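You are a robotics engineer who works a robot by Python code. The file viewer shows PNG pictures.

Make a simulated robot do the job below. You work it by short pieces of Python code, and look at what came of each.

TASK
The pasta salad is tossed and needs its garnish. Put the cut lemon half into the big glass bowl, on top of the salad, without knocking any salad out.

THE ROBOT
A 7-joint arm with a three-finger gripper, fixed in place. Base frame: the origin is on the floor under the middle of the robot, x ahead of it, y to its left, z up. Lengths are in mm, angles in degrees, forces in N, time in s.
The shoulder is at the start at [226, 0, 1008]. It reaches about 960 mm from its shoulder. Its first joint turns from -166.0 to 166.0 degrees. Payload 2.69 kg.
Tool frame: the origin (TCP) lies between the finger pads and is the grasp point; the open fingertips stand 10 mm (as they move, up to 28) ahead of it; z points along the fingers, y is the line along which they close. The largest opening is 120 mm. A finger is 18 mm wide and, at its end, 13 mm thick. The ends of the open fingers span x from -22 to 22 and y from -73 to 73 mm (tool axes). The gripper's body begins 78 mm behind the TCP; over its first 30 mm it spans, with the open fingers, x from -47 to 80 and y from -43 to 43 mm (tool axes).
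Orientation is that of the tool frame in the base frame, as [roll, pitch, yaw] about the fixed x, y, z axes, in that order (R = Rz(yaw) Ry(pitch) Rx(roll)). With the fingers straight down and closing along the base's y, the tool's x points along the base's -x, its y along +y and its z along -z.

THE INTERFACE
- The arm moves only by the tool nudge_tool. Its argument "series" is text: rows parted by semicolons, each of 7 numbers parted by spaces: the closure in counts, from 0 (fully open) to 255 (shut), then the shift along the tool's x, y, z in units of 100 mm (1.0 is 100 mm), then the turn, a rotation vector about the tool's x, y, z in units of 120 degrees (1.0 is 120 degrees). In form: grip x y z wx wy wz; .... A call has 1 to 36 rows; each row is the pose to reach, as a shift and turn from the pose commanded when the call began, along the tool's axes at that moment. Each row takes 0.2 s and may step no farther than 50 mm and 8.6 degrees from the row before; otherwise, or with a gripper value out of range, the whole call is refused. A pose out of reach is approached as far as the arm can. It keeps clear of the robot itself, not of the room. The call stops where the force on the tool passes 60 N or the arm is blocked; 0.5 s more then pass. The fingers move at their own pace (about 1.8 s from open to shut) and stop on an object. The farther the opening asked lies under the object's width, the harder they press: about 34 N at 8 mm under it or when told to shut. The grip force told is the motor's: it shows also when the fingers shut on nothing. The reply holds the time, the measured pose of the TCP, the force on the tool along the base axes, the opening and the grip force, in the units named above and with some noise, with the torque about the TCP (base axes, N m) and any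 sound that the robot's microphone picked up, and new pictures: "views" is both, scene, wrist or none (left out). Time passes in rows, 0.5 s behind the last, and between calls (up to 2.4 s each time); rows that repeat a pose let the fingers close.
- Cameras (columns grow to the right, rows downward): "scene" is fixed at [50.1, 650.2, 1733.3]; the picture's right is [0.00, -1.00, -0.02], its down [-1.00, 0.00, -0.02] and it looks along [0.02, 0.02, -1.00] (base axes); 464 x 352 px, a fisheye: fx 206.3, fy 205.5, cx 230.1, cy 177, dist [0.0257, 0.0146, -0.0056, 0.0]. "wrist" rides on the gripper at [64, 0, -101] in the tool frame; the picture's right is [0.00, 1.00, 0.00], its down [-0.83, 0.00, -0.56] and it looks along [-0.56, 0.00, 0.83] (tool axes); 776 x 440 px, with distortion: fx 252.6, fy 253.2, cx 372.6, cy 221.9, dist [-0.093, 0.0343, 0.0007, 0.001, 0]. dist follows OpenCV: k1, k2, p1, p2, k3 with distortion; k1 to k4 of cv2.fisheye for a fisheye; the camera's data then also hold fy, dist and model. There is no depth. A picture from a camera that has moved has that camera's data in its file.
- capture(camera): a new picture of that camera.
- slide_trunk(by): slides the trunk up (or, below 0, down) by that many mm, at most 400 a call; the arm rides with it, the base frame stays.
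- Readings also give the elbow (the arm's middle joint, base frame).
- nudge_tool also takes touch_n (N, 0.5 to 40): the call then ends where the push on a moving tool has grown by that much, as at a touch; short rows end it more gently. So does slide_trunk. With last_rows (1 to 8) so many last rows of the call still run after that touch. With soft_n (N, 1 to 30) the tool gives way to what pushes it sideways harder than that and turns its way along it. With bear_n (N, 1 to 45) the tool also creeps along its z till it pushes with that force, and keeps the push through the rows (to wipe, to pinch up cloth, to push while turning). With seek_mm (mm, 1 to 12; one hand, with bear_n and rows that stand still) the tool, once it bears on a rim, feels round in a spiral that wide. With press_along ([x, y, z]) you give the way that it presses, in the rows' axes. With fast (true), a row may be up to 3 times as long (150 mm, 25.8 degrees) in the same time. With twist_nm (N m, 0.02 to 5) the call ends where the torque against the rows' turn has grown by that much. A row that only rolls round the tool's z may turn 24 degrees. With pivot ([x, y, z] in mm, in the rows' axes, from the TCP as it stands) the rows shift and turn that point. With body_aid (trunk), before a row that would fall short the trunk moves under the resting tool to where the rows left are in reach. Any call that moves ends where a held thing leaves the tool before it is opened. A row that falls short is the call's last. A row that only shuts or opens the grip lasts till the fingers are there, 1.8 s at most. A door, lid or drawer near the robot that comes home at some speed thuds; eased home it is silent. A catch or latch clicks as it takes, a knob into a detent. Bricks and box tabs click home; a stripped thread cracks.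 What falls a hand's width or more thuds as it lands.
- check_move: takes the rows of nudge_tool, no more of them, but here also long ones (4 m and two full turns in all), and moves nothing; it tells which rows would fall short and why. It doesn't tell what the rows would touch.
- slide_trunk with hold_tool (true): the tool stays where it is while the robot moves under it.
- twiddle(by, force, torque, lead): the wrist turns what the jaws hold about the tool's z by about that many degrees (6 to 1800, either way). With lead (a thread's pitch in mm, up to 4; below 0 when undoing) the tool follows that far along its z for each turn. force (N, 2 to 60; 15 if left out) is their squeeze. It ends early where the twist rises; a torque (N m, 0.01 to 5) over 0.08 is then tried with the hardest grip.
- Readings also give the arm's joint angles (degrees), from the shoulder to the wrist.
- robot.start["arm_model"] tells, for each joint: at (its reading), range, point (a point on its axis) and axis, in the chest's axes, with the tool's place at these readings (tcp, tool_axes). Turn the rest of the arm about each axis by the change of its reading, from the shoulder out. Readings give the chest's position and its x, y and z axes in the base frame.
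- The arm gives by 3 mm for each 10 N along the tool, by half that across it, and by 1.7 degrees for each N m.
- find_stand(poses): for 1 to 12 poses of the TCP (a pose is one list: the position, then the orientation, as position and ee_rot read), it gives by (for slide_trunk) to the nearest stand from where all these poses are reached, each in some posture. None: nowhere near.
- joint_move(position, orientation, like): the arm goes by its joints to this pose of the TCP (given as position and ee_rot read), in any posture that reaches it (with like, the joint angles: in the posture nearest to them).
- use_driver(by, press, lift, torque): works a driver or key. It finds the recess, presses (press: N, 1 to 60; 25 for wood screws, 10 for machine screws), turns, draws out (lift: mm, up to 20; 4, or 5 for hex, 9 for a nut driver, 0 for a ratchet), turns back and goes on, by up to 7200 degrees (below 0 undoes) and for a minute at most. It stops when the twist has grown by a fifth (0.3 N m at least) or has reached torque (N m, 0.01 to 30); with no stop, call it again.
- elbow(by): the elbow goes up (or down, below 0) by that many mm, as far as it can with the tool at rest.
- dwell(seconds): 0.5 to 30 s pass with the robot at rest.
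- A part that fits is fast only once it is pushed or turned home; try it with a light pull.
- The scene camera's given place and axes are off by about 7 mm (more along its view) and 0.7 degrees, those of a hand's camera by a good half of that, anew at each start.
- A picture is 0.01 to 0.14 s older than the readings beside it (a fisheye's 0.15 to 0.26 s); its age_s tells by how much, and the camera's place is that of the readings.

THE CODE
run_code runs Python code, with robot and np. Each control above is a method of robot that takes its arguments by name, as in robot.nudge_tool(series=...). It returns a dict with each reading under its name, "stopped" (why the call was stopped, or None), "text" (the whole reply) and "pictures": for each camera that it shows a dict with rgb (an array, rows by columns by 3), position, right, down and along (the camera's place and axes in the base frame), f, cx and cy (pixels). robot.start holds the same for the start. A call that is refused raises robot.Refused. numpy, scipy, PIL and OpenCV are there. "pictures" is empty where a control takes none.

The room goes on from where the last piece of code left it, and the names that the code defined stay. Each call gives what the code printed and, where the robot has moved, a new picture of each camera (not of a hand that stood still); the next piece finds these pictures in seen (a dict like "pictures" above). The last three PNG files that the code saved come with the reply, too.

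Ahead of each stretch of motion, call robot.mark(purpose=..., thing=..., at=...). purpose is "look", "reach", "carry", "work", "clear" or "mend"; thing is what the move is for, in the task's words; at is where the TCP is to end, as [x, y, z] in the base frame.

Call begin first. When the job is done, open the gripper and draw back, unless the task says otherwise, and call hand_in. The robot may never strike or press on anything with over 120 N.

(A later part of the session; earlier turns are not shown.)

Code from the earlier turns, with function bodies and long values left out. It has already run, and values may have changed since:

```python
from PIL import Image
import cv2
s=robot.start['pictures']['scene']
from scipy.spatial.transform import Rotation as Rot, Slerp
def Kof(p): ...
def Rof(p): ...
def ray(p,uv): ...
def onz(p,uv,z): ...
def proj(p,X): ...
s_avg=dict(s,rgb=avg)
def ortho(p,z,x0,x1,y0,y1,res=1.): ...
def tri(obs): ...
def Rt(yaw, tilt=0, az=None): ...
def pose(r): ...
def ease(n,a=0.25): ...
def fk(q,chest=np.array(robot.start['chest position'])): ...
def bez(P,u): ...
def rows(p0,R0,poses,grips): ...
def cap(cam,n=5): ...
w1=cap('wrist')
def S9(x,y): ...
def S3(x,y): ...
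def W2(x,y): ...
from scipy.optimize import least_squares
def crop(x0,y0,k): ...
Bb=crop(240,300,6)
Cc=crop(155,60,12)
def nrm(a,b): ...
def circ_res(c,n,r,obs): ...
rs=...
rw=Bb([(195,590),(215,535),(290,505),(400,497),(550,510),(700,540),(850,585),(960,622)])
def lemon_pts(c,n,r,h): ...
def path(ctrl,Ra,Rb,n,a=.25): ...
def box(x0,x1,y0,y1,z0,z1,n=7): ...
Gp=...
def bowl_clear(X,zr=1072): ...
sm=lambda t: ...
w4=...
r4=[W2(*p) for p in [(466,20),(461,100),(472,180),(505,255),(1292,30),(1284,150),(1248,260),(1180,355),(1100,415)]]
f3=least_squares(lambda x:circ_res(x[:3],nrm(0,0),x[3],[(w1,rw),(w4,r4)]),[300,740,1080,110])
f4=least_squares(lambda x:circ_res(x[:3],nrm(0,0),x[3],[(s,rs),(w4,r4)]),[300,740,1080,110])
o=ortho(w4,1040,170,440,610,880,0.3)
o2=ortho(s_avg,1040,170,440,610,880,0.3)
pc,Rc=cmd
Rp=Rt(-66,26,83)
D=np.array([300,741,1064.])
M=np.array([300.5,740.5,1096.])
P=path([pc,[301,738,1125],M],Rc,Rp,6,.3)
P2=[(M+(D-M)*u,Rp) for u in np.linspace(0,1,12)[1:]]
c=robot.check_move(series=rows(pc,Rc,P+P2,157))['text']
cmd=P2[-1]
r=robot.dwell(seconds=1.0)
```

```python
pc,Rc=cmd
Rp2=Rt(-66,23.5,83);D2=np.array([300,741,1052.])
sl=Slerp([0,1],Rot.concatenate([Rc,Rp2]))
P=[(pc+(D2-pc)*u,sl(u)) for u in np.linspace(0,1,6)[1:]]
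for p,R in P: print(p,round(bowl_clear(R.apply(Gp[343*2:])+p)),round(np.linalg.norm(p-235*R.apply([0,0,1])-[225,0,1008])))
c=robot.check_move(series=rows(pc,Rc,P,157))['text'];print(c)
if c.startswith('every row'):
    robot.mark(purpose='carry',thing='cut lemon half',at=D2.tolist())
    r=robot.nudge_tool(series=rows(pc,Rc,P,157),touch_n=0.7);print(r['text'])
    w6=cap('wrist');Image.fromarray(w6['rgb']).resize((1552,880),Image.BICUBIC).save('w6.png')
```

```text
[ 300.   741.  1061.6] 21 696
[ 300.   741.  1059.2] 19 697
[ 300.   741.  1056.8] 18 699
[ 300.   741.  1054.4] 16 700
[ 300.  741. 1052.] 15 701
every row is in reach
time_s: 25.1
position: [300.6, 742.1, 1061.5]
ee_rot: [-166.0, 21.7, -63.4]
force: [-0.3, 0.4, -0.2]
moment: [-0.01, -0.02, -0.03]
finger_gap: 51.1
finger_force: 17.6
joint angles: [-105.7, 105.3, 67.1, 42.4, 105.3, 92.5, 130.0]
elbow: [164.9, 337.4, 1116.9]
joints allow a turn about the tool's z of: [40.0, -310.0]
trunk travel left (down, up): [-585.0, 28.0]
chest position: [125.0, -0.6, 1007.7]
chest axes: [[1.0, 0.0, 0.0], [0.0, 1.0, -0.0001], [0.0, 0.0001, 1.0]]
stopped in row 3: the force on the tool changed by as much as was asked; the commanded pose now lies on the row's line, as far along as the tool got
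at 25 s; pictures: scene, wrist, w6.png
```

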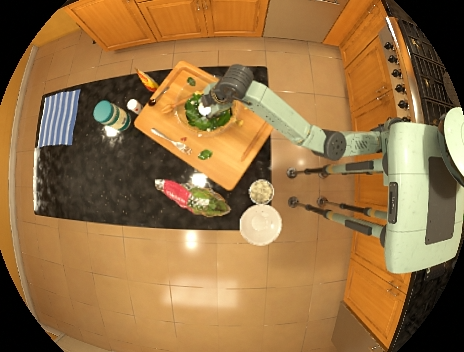

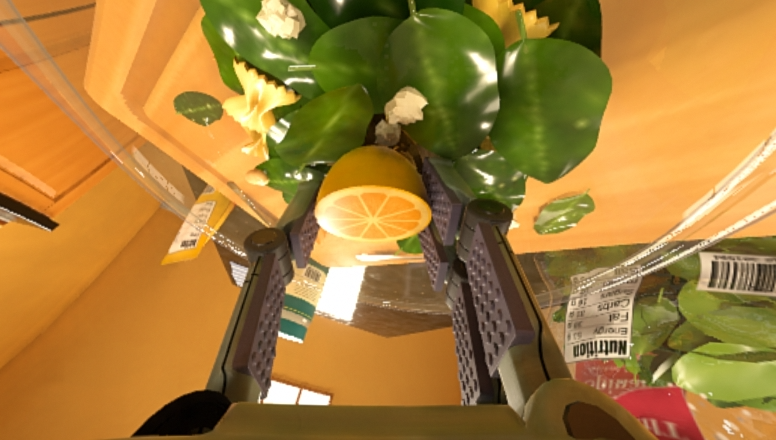

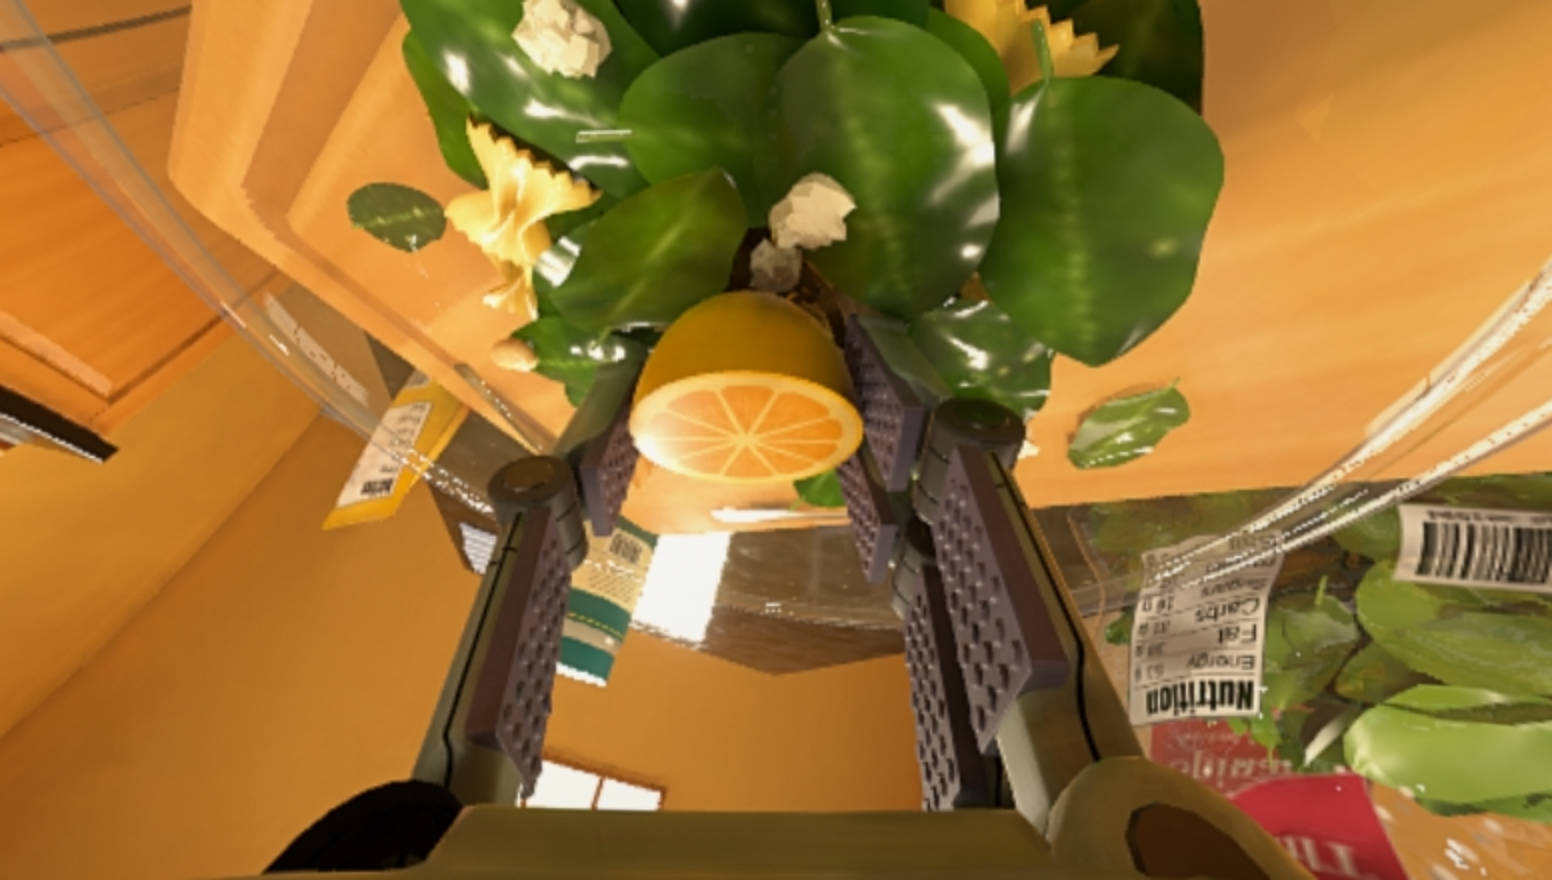

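```python
pc,Rc=pose(r)
robot.mark(purpose='clear',thing='cut lemon half',at=pc.tolist())
r=robot.nudge_tool(series="138 0 0 0 0 0 0; 122 0 0 0 0 0 0; 100 0 0 0 0 0 0");print(r['text'])
w7=cap('wrist');Image.fromarray(w7['rgb']).resize((1552,880),Image.BICUBIC).save('w7.png')
s7=cap('scene');Image.fromarray(s7['rgb']).crop((155,60,255,145)).resize((1200,1020),Image.LANCZOS).save('c7.png')
```

```text
time_s: 26.4
position: [298.6, 741.6, 1061.6]
ee_rot: [-166.2, 21.3, -63.4]
force: [-0.3, 0.5, 0.2]
mean force: [0.01, -0.25, 0.02]
moment: [-0.03, -0.02, 0.0]
finger_gap: 73.3
finger_force: 0.1
joint angles: [-105.4, 105.5, 67.1, 41.7, 105.1, 92.9, 130.3]
elbow: [165.1, 340.6, 1118.0]
joints allow a turn about the tool's z of: [40.0, -310.0]
trunk travel left (down, up): [-585.0, 28.0]
chest position: [125.0, -0.7, 1007.7]
chest axes: [[1.0, 0.0, 0.0], [0.0, 1.0, 0.0], [0.0, 0.0, 1.0]]
at 26 s; pictures: scene, wrist, w7.png, c7.png
```

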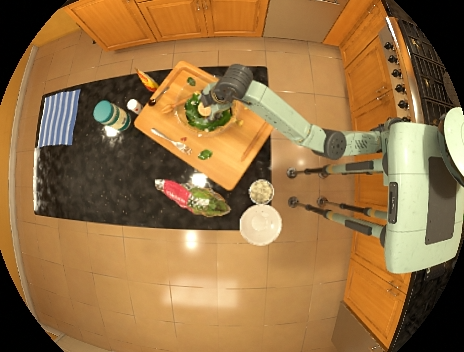

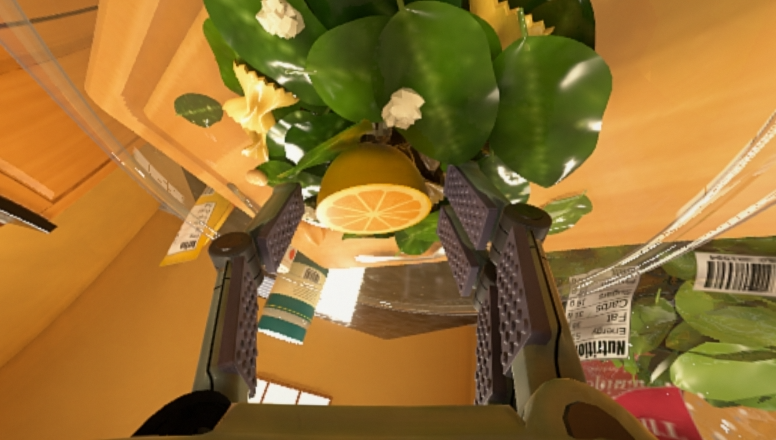

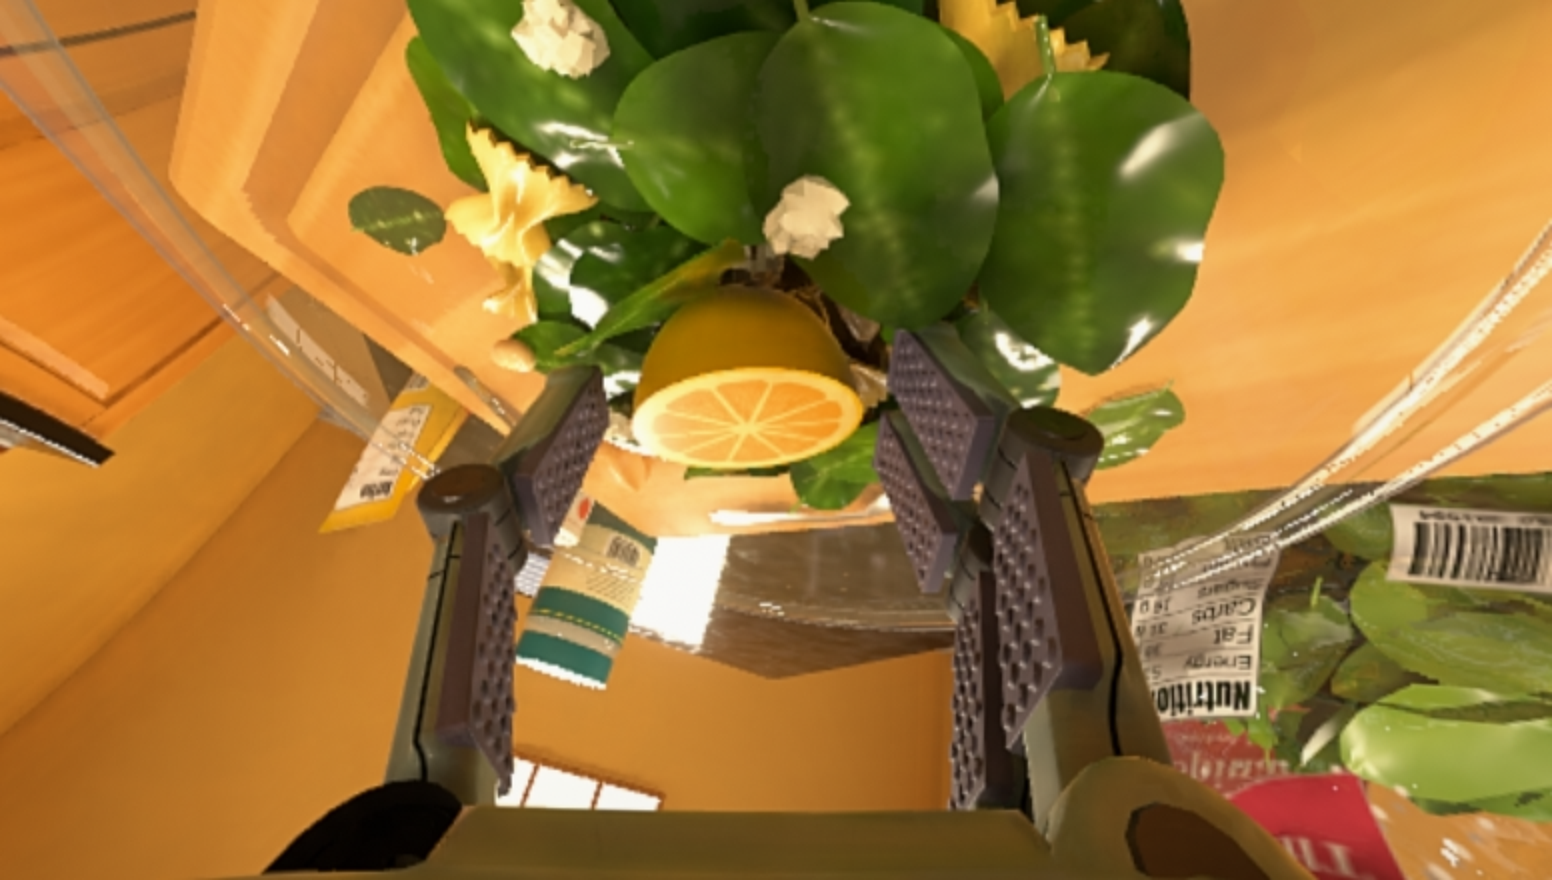

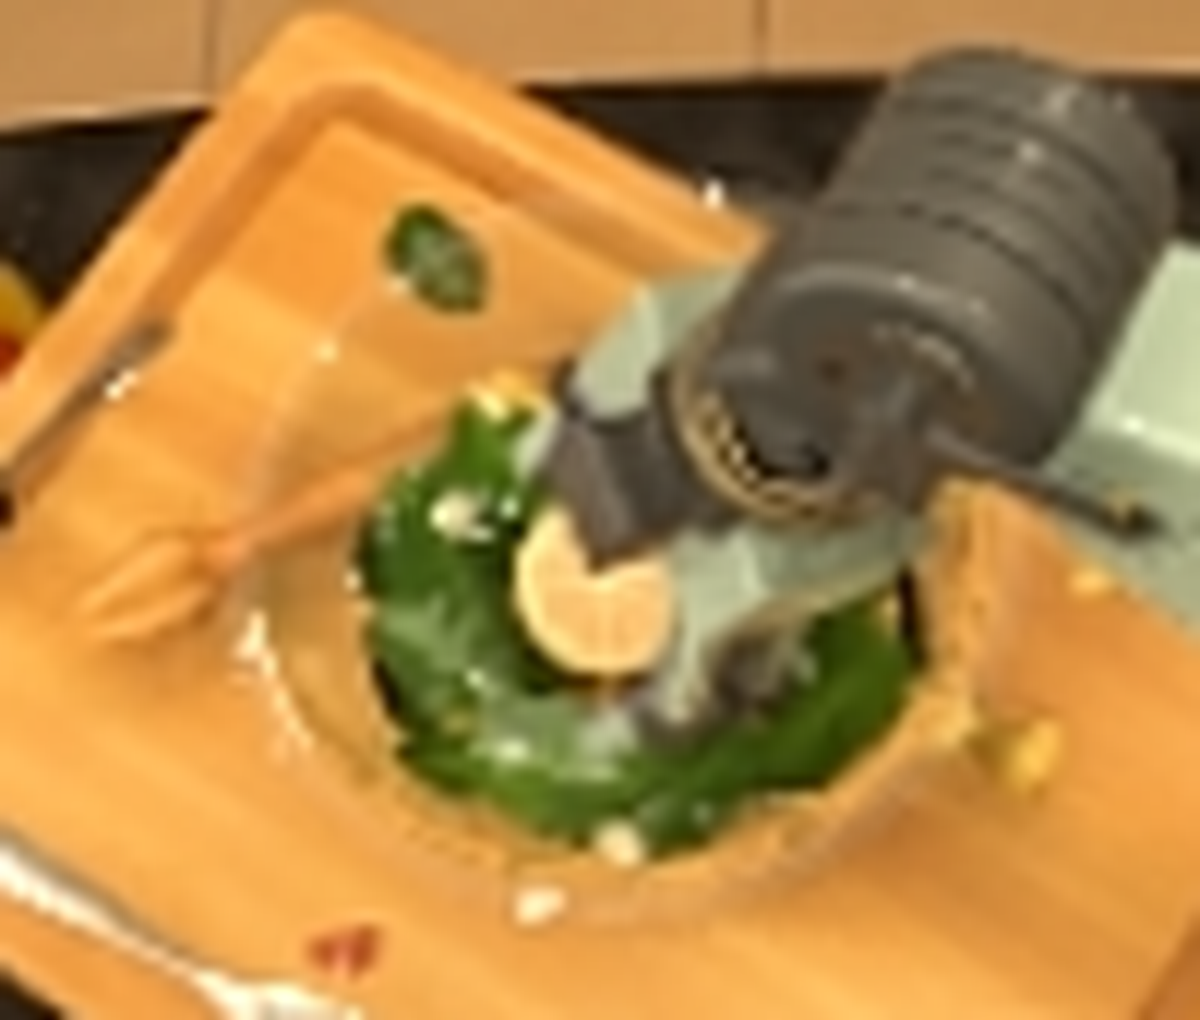

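```python
pc,Rc=pose(r);z=Rc.apply([0,0,1])
E=np.array([335,645,1205.])
P=path([pc,pc-95*z,E],Rc,Rt(-66,28,83),10,.35)
g=[100,100,100,95,70,45,20,0,0,0]
for p,R in P: print(p,round(bowl_clear(R.apply(Gp[343*2:])+p)),round(np.linalg.norm(p-235*R.apply([0,0,1])-[225,0,1008])))
ser=rows(pc,Rc,P,g)
c=robot.check_move(series=ser)['text'];print(c)
if c.startswith('every row'):
    robot.mark(purpose='clear',thing='cut lemon half',at=E.tolist())
    r=robot.nudge_tool(series=ser);print(r['text'])
    w8=cap('wrist');Image.fromarray(w8['rgb']).resize((1552,880),Image.BICUBIC).save('w8.png')
    s8=cap('scene')
    a=Image.fromarray(s_avg['rgb']).crop((120,50,290,200)).resize((850,750),Image.LANCZOS);b=Image.fromarray(s8['rgb']).crop((120,50,290,200)).resize((850,750),Image.LANCZOS)
    Image.fromarray(np.hstack([a,b])).save('c8.png')
```

```text
[ 298.4  739.8 1065.4] 25 698
[ 298.   734.4 1076.6] 36 696
[ 298.4  725.  1094.6] 54 694
[ 300.6  711.8 1117.8] 80 691
[ 305.1  697.3 1140.5] 105 688
[ 311.8  682.1 1161.9] 130 685
[ 320.4  666.6 1181.2] 153 682
[ 328.1  654.8 1194.7] 170 680
[ 333.2  647.5 1202.5] 180 678
[ 335.  645. 1205.] 183 678
every row is in reach
time_s: 28.9
position: [337.9, 645.5, 1204.8]
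ee_rot: [-164.8, 23.8, -62.8]
force: [1.3, -0.8, 0.1]
moment: [0.0, 0.02, 0.03]
finger_gap: 119.7
finger_force: 0.0
joint angles: [-103.2, 111.1, 47.5, 51.5, 116.4, 111.6, 123.2]
elbow: [174.8, 324.3, 1162.2]
joints allow a turn about the tool's z of: [0.0, -290.0]
trunk travel left (down, up): [-585.0, 28.0]
chest position: [125.0, -0.7, 1007.8]
chest axes: [[1.0, 0.0, 0.0], [0.0, 1.0, 0.0], [0.0, 0.0, 1.0]]
at 29 s; pictures: scene, wrist, w8.png, c8.png
```

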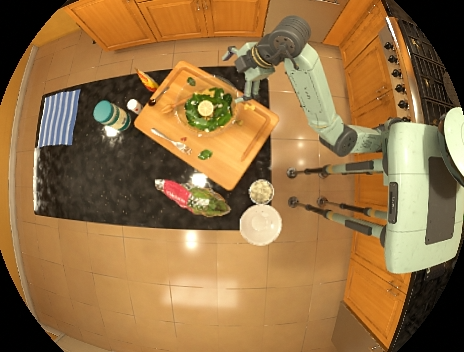

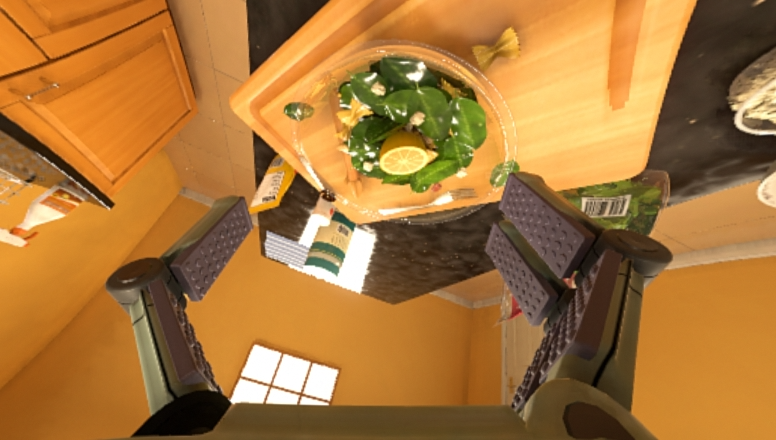

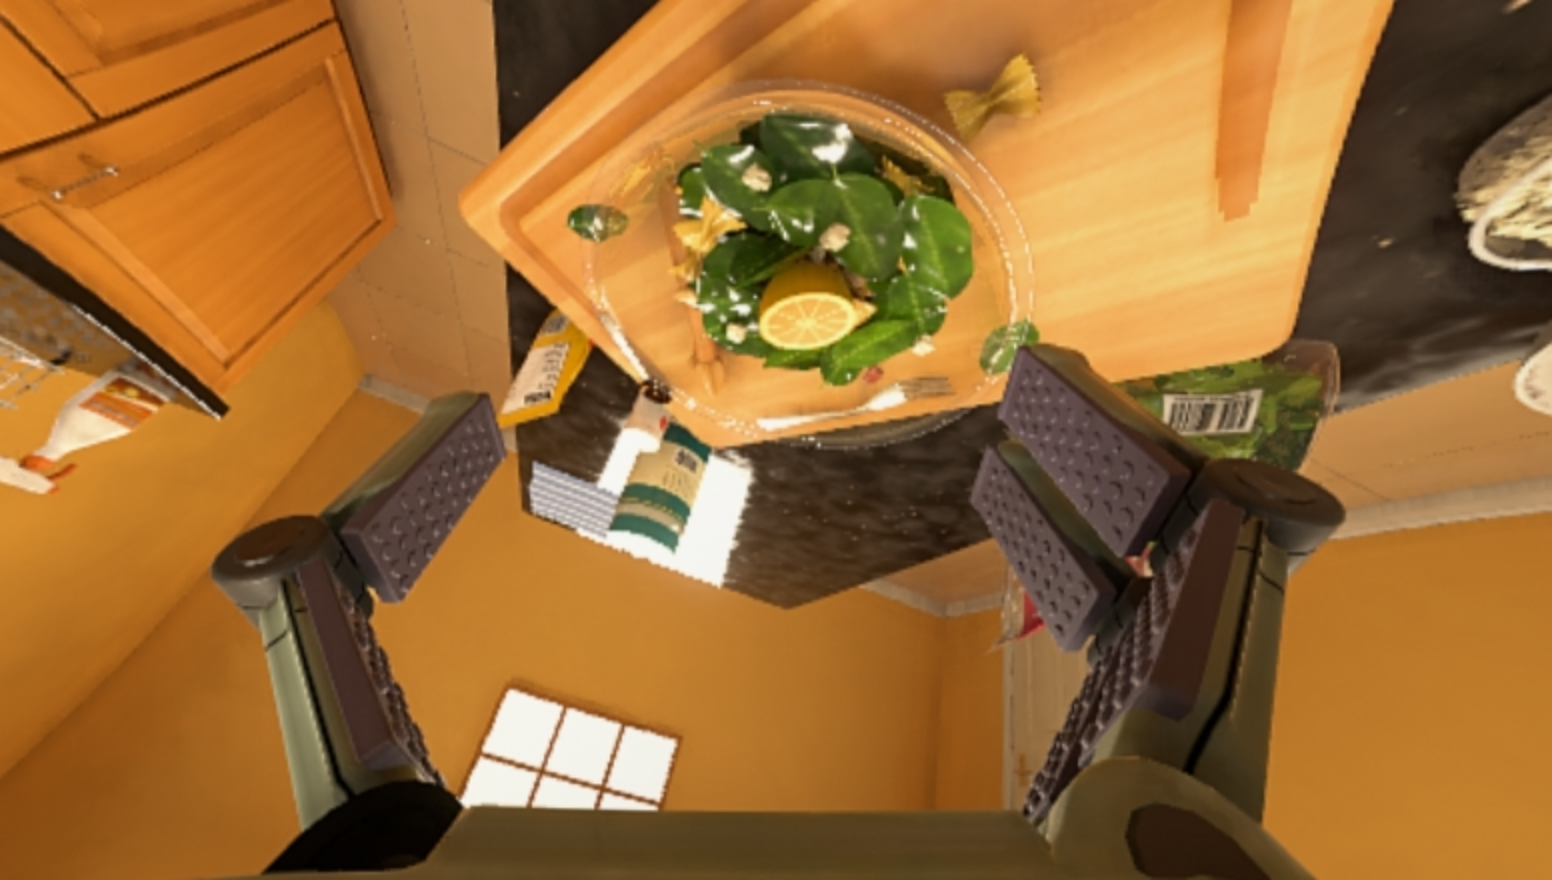

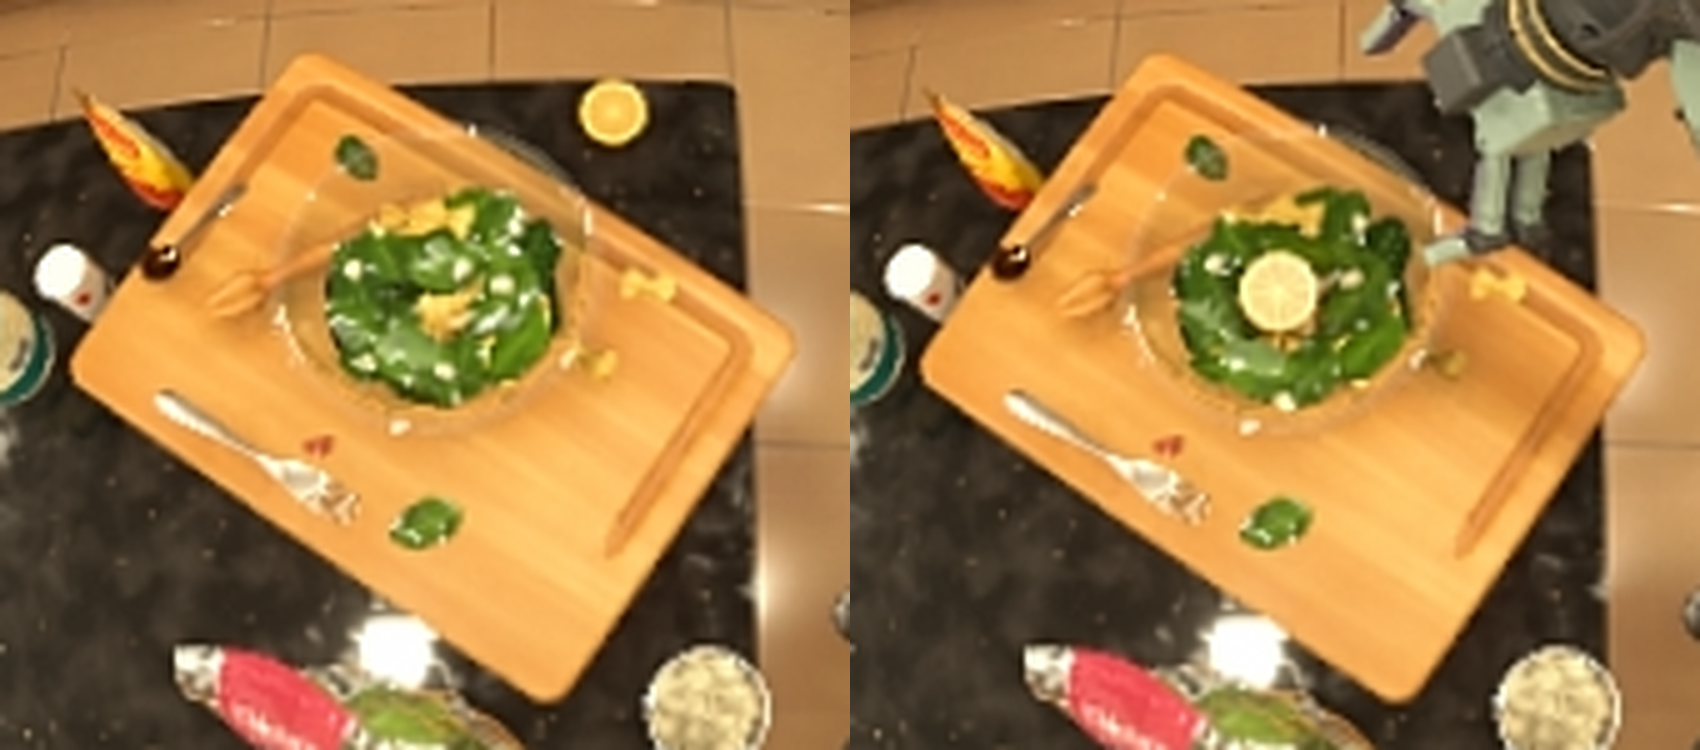

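Request:
hand_in()

```text
Handed in.
```

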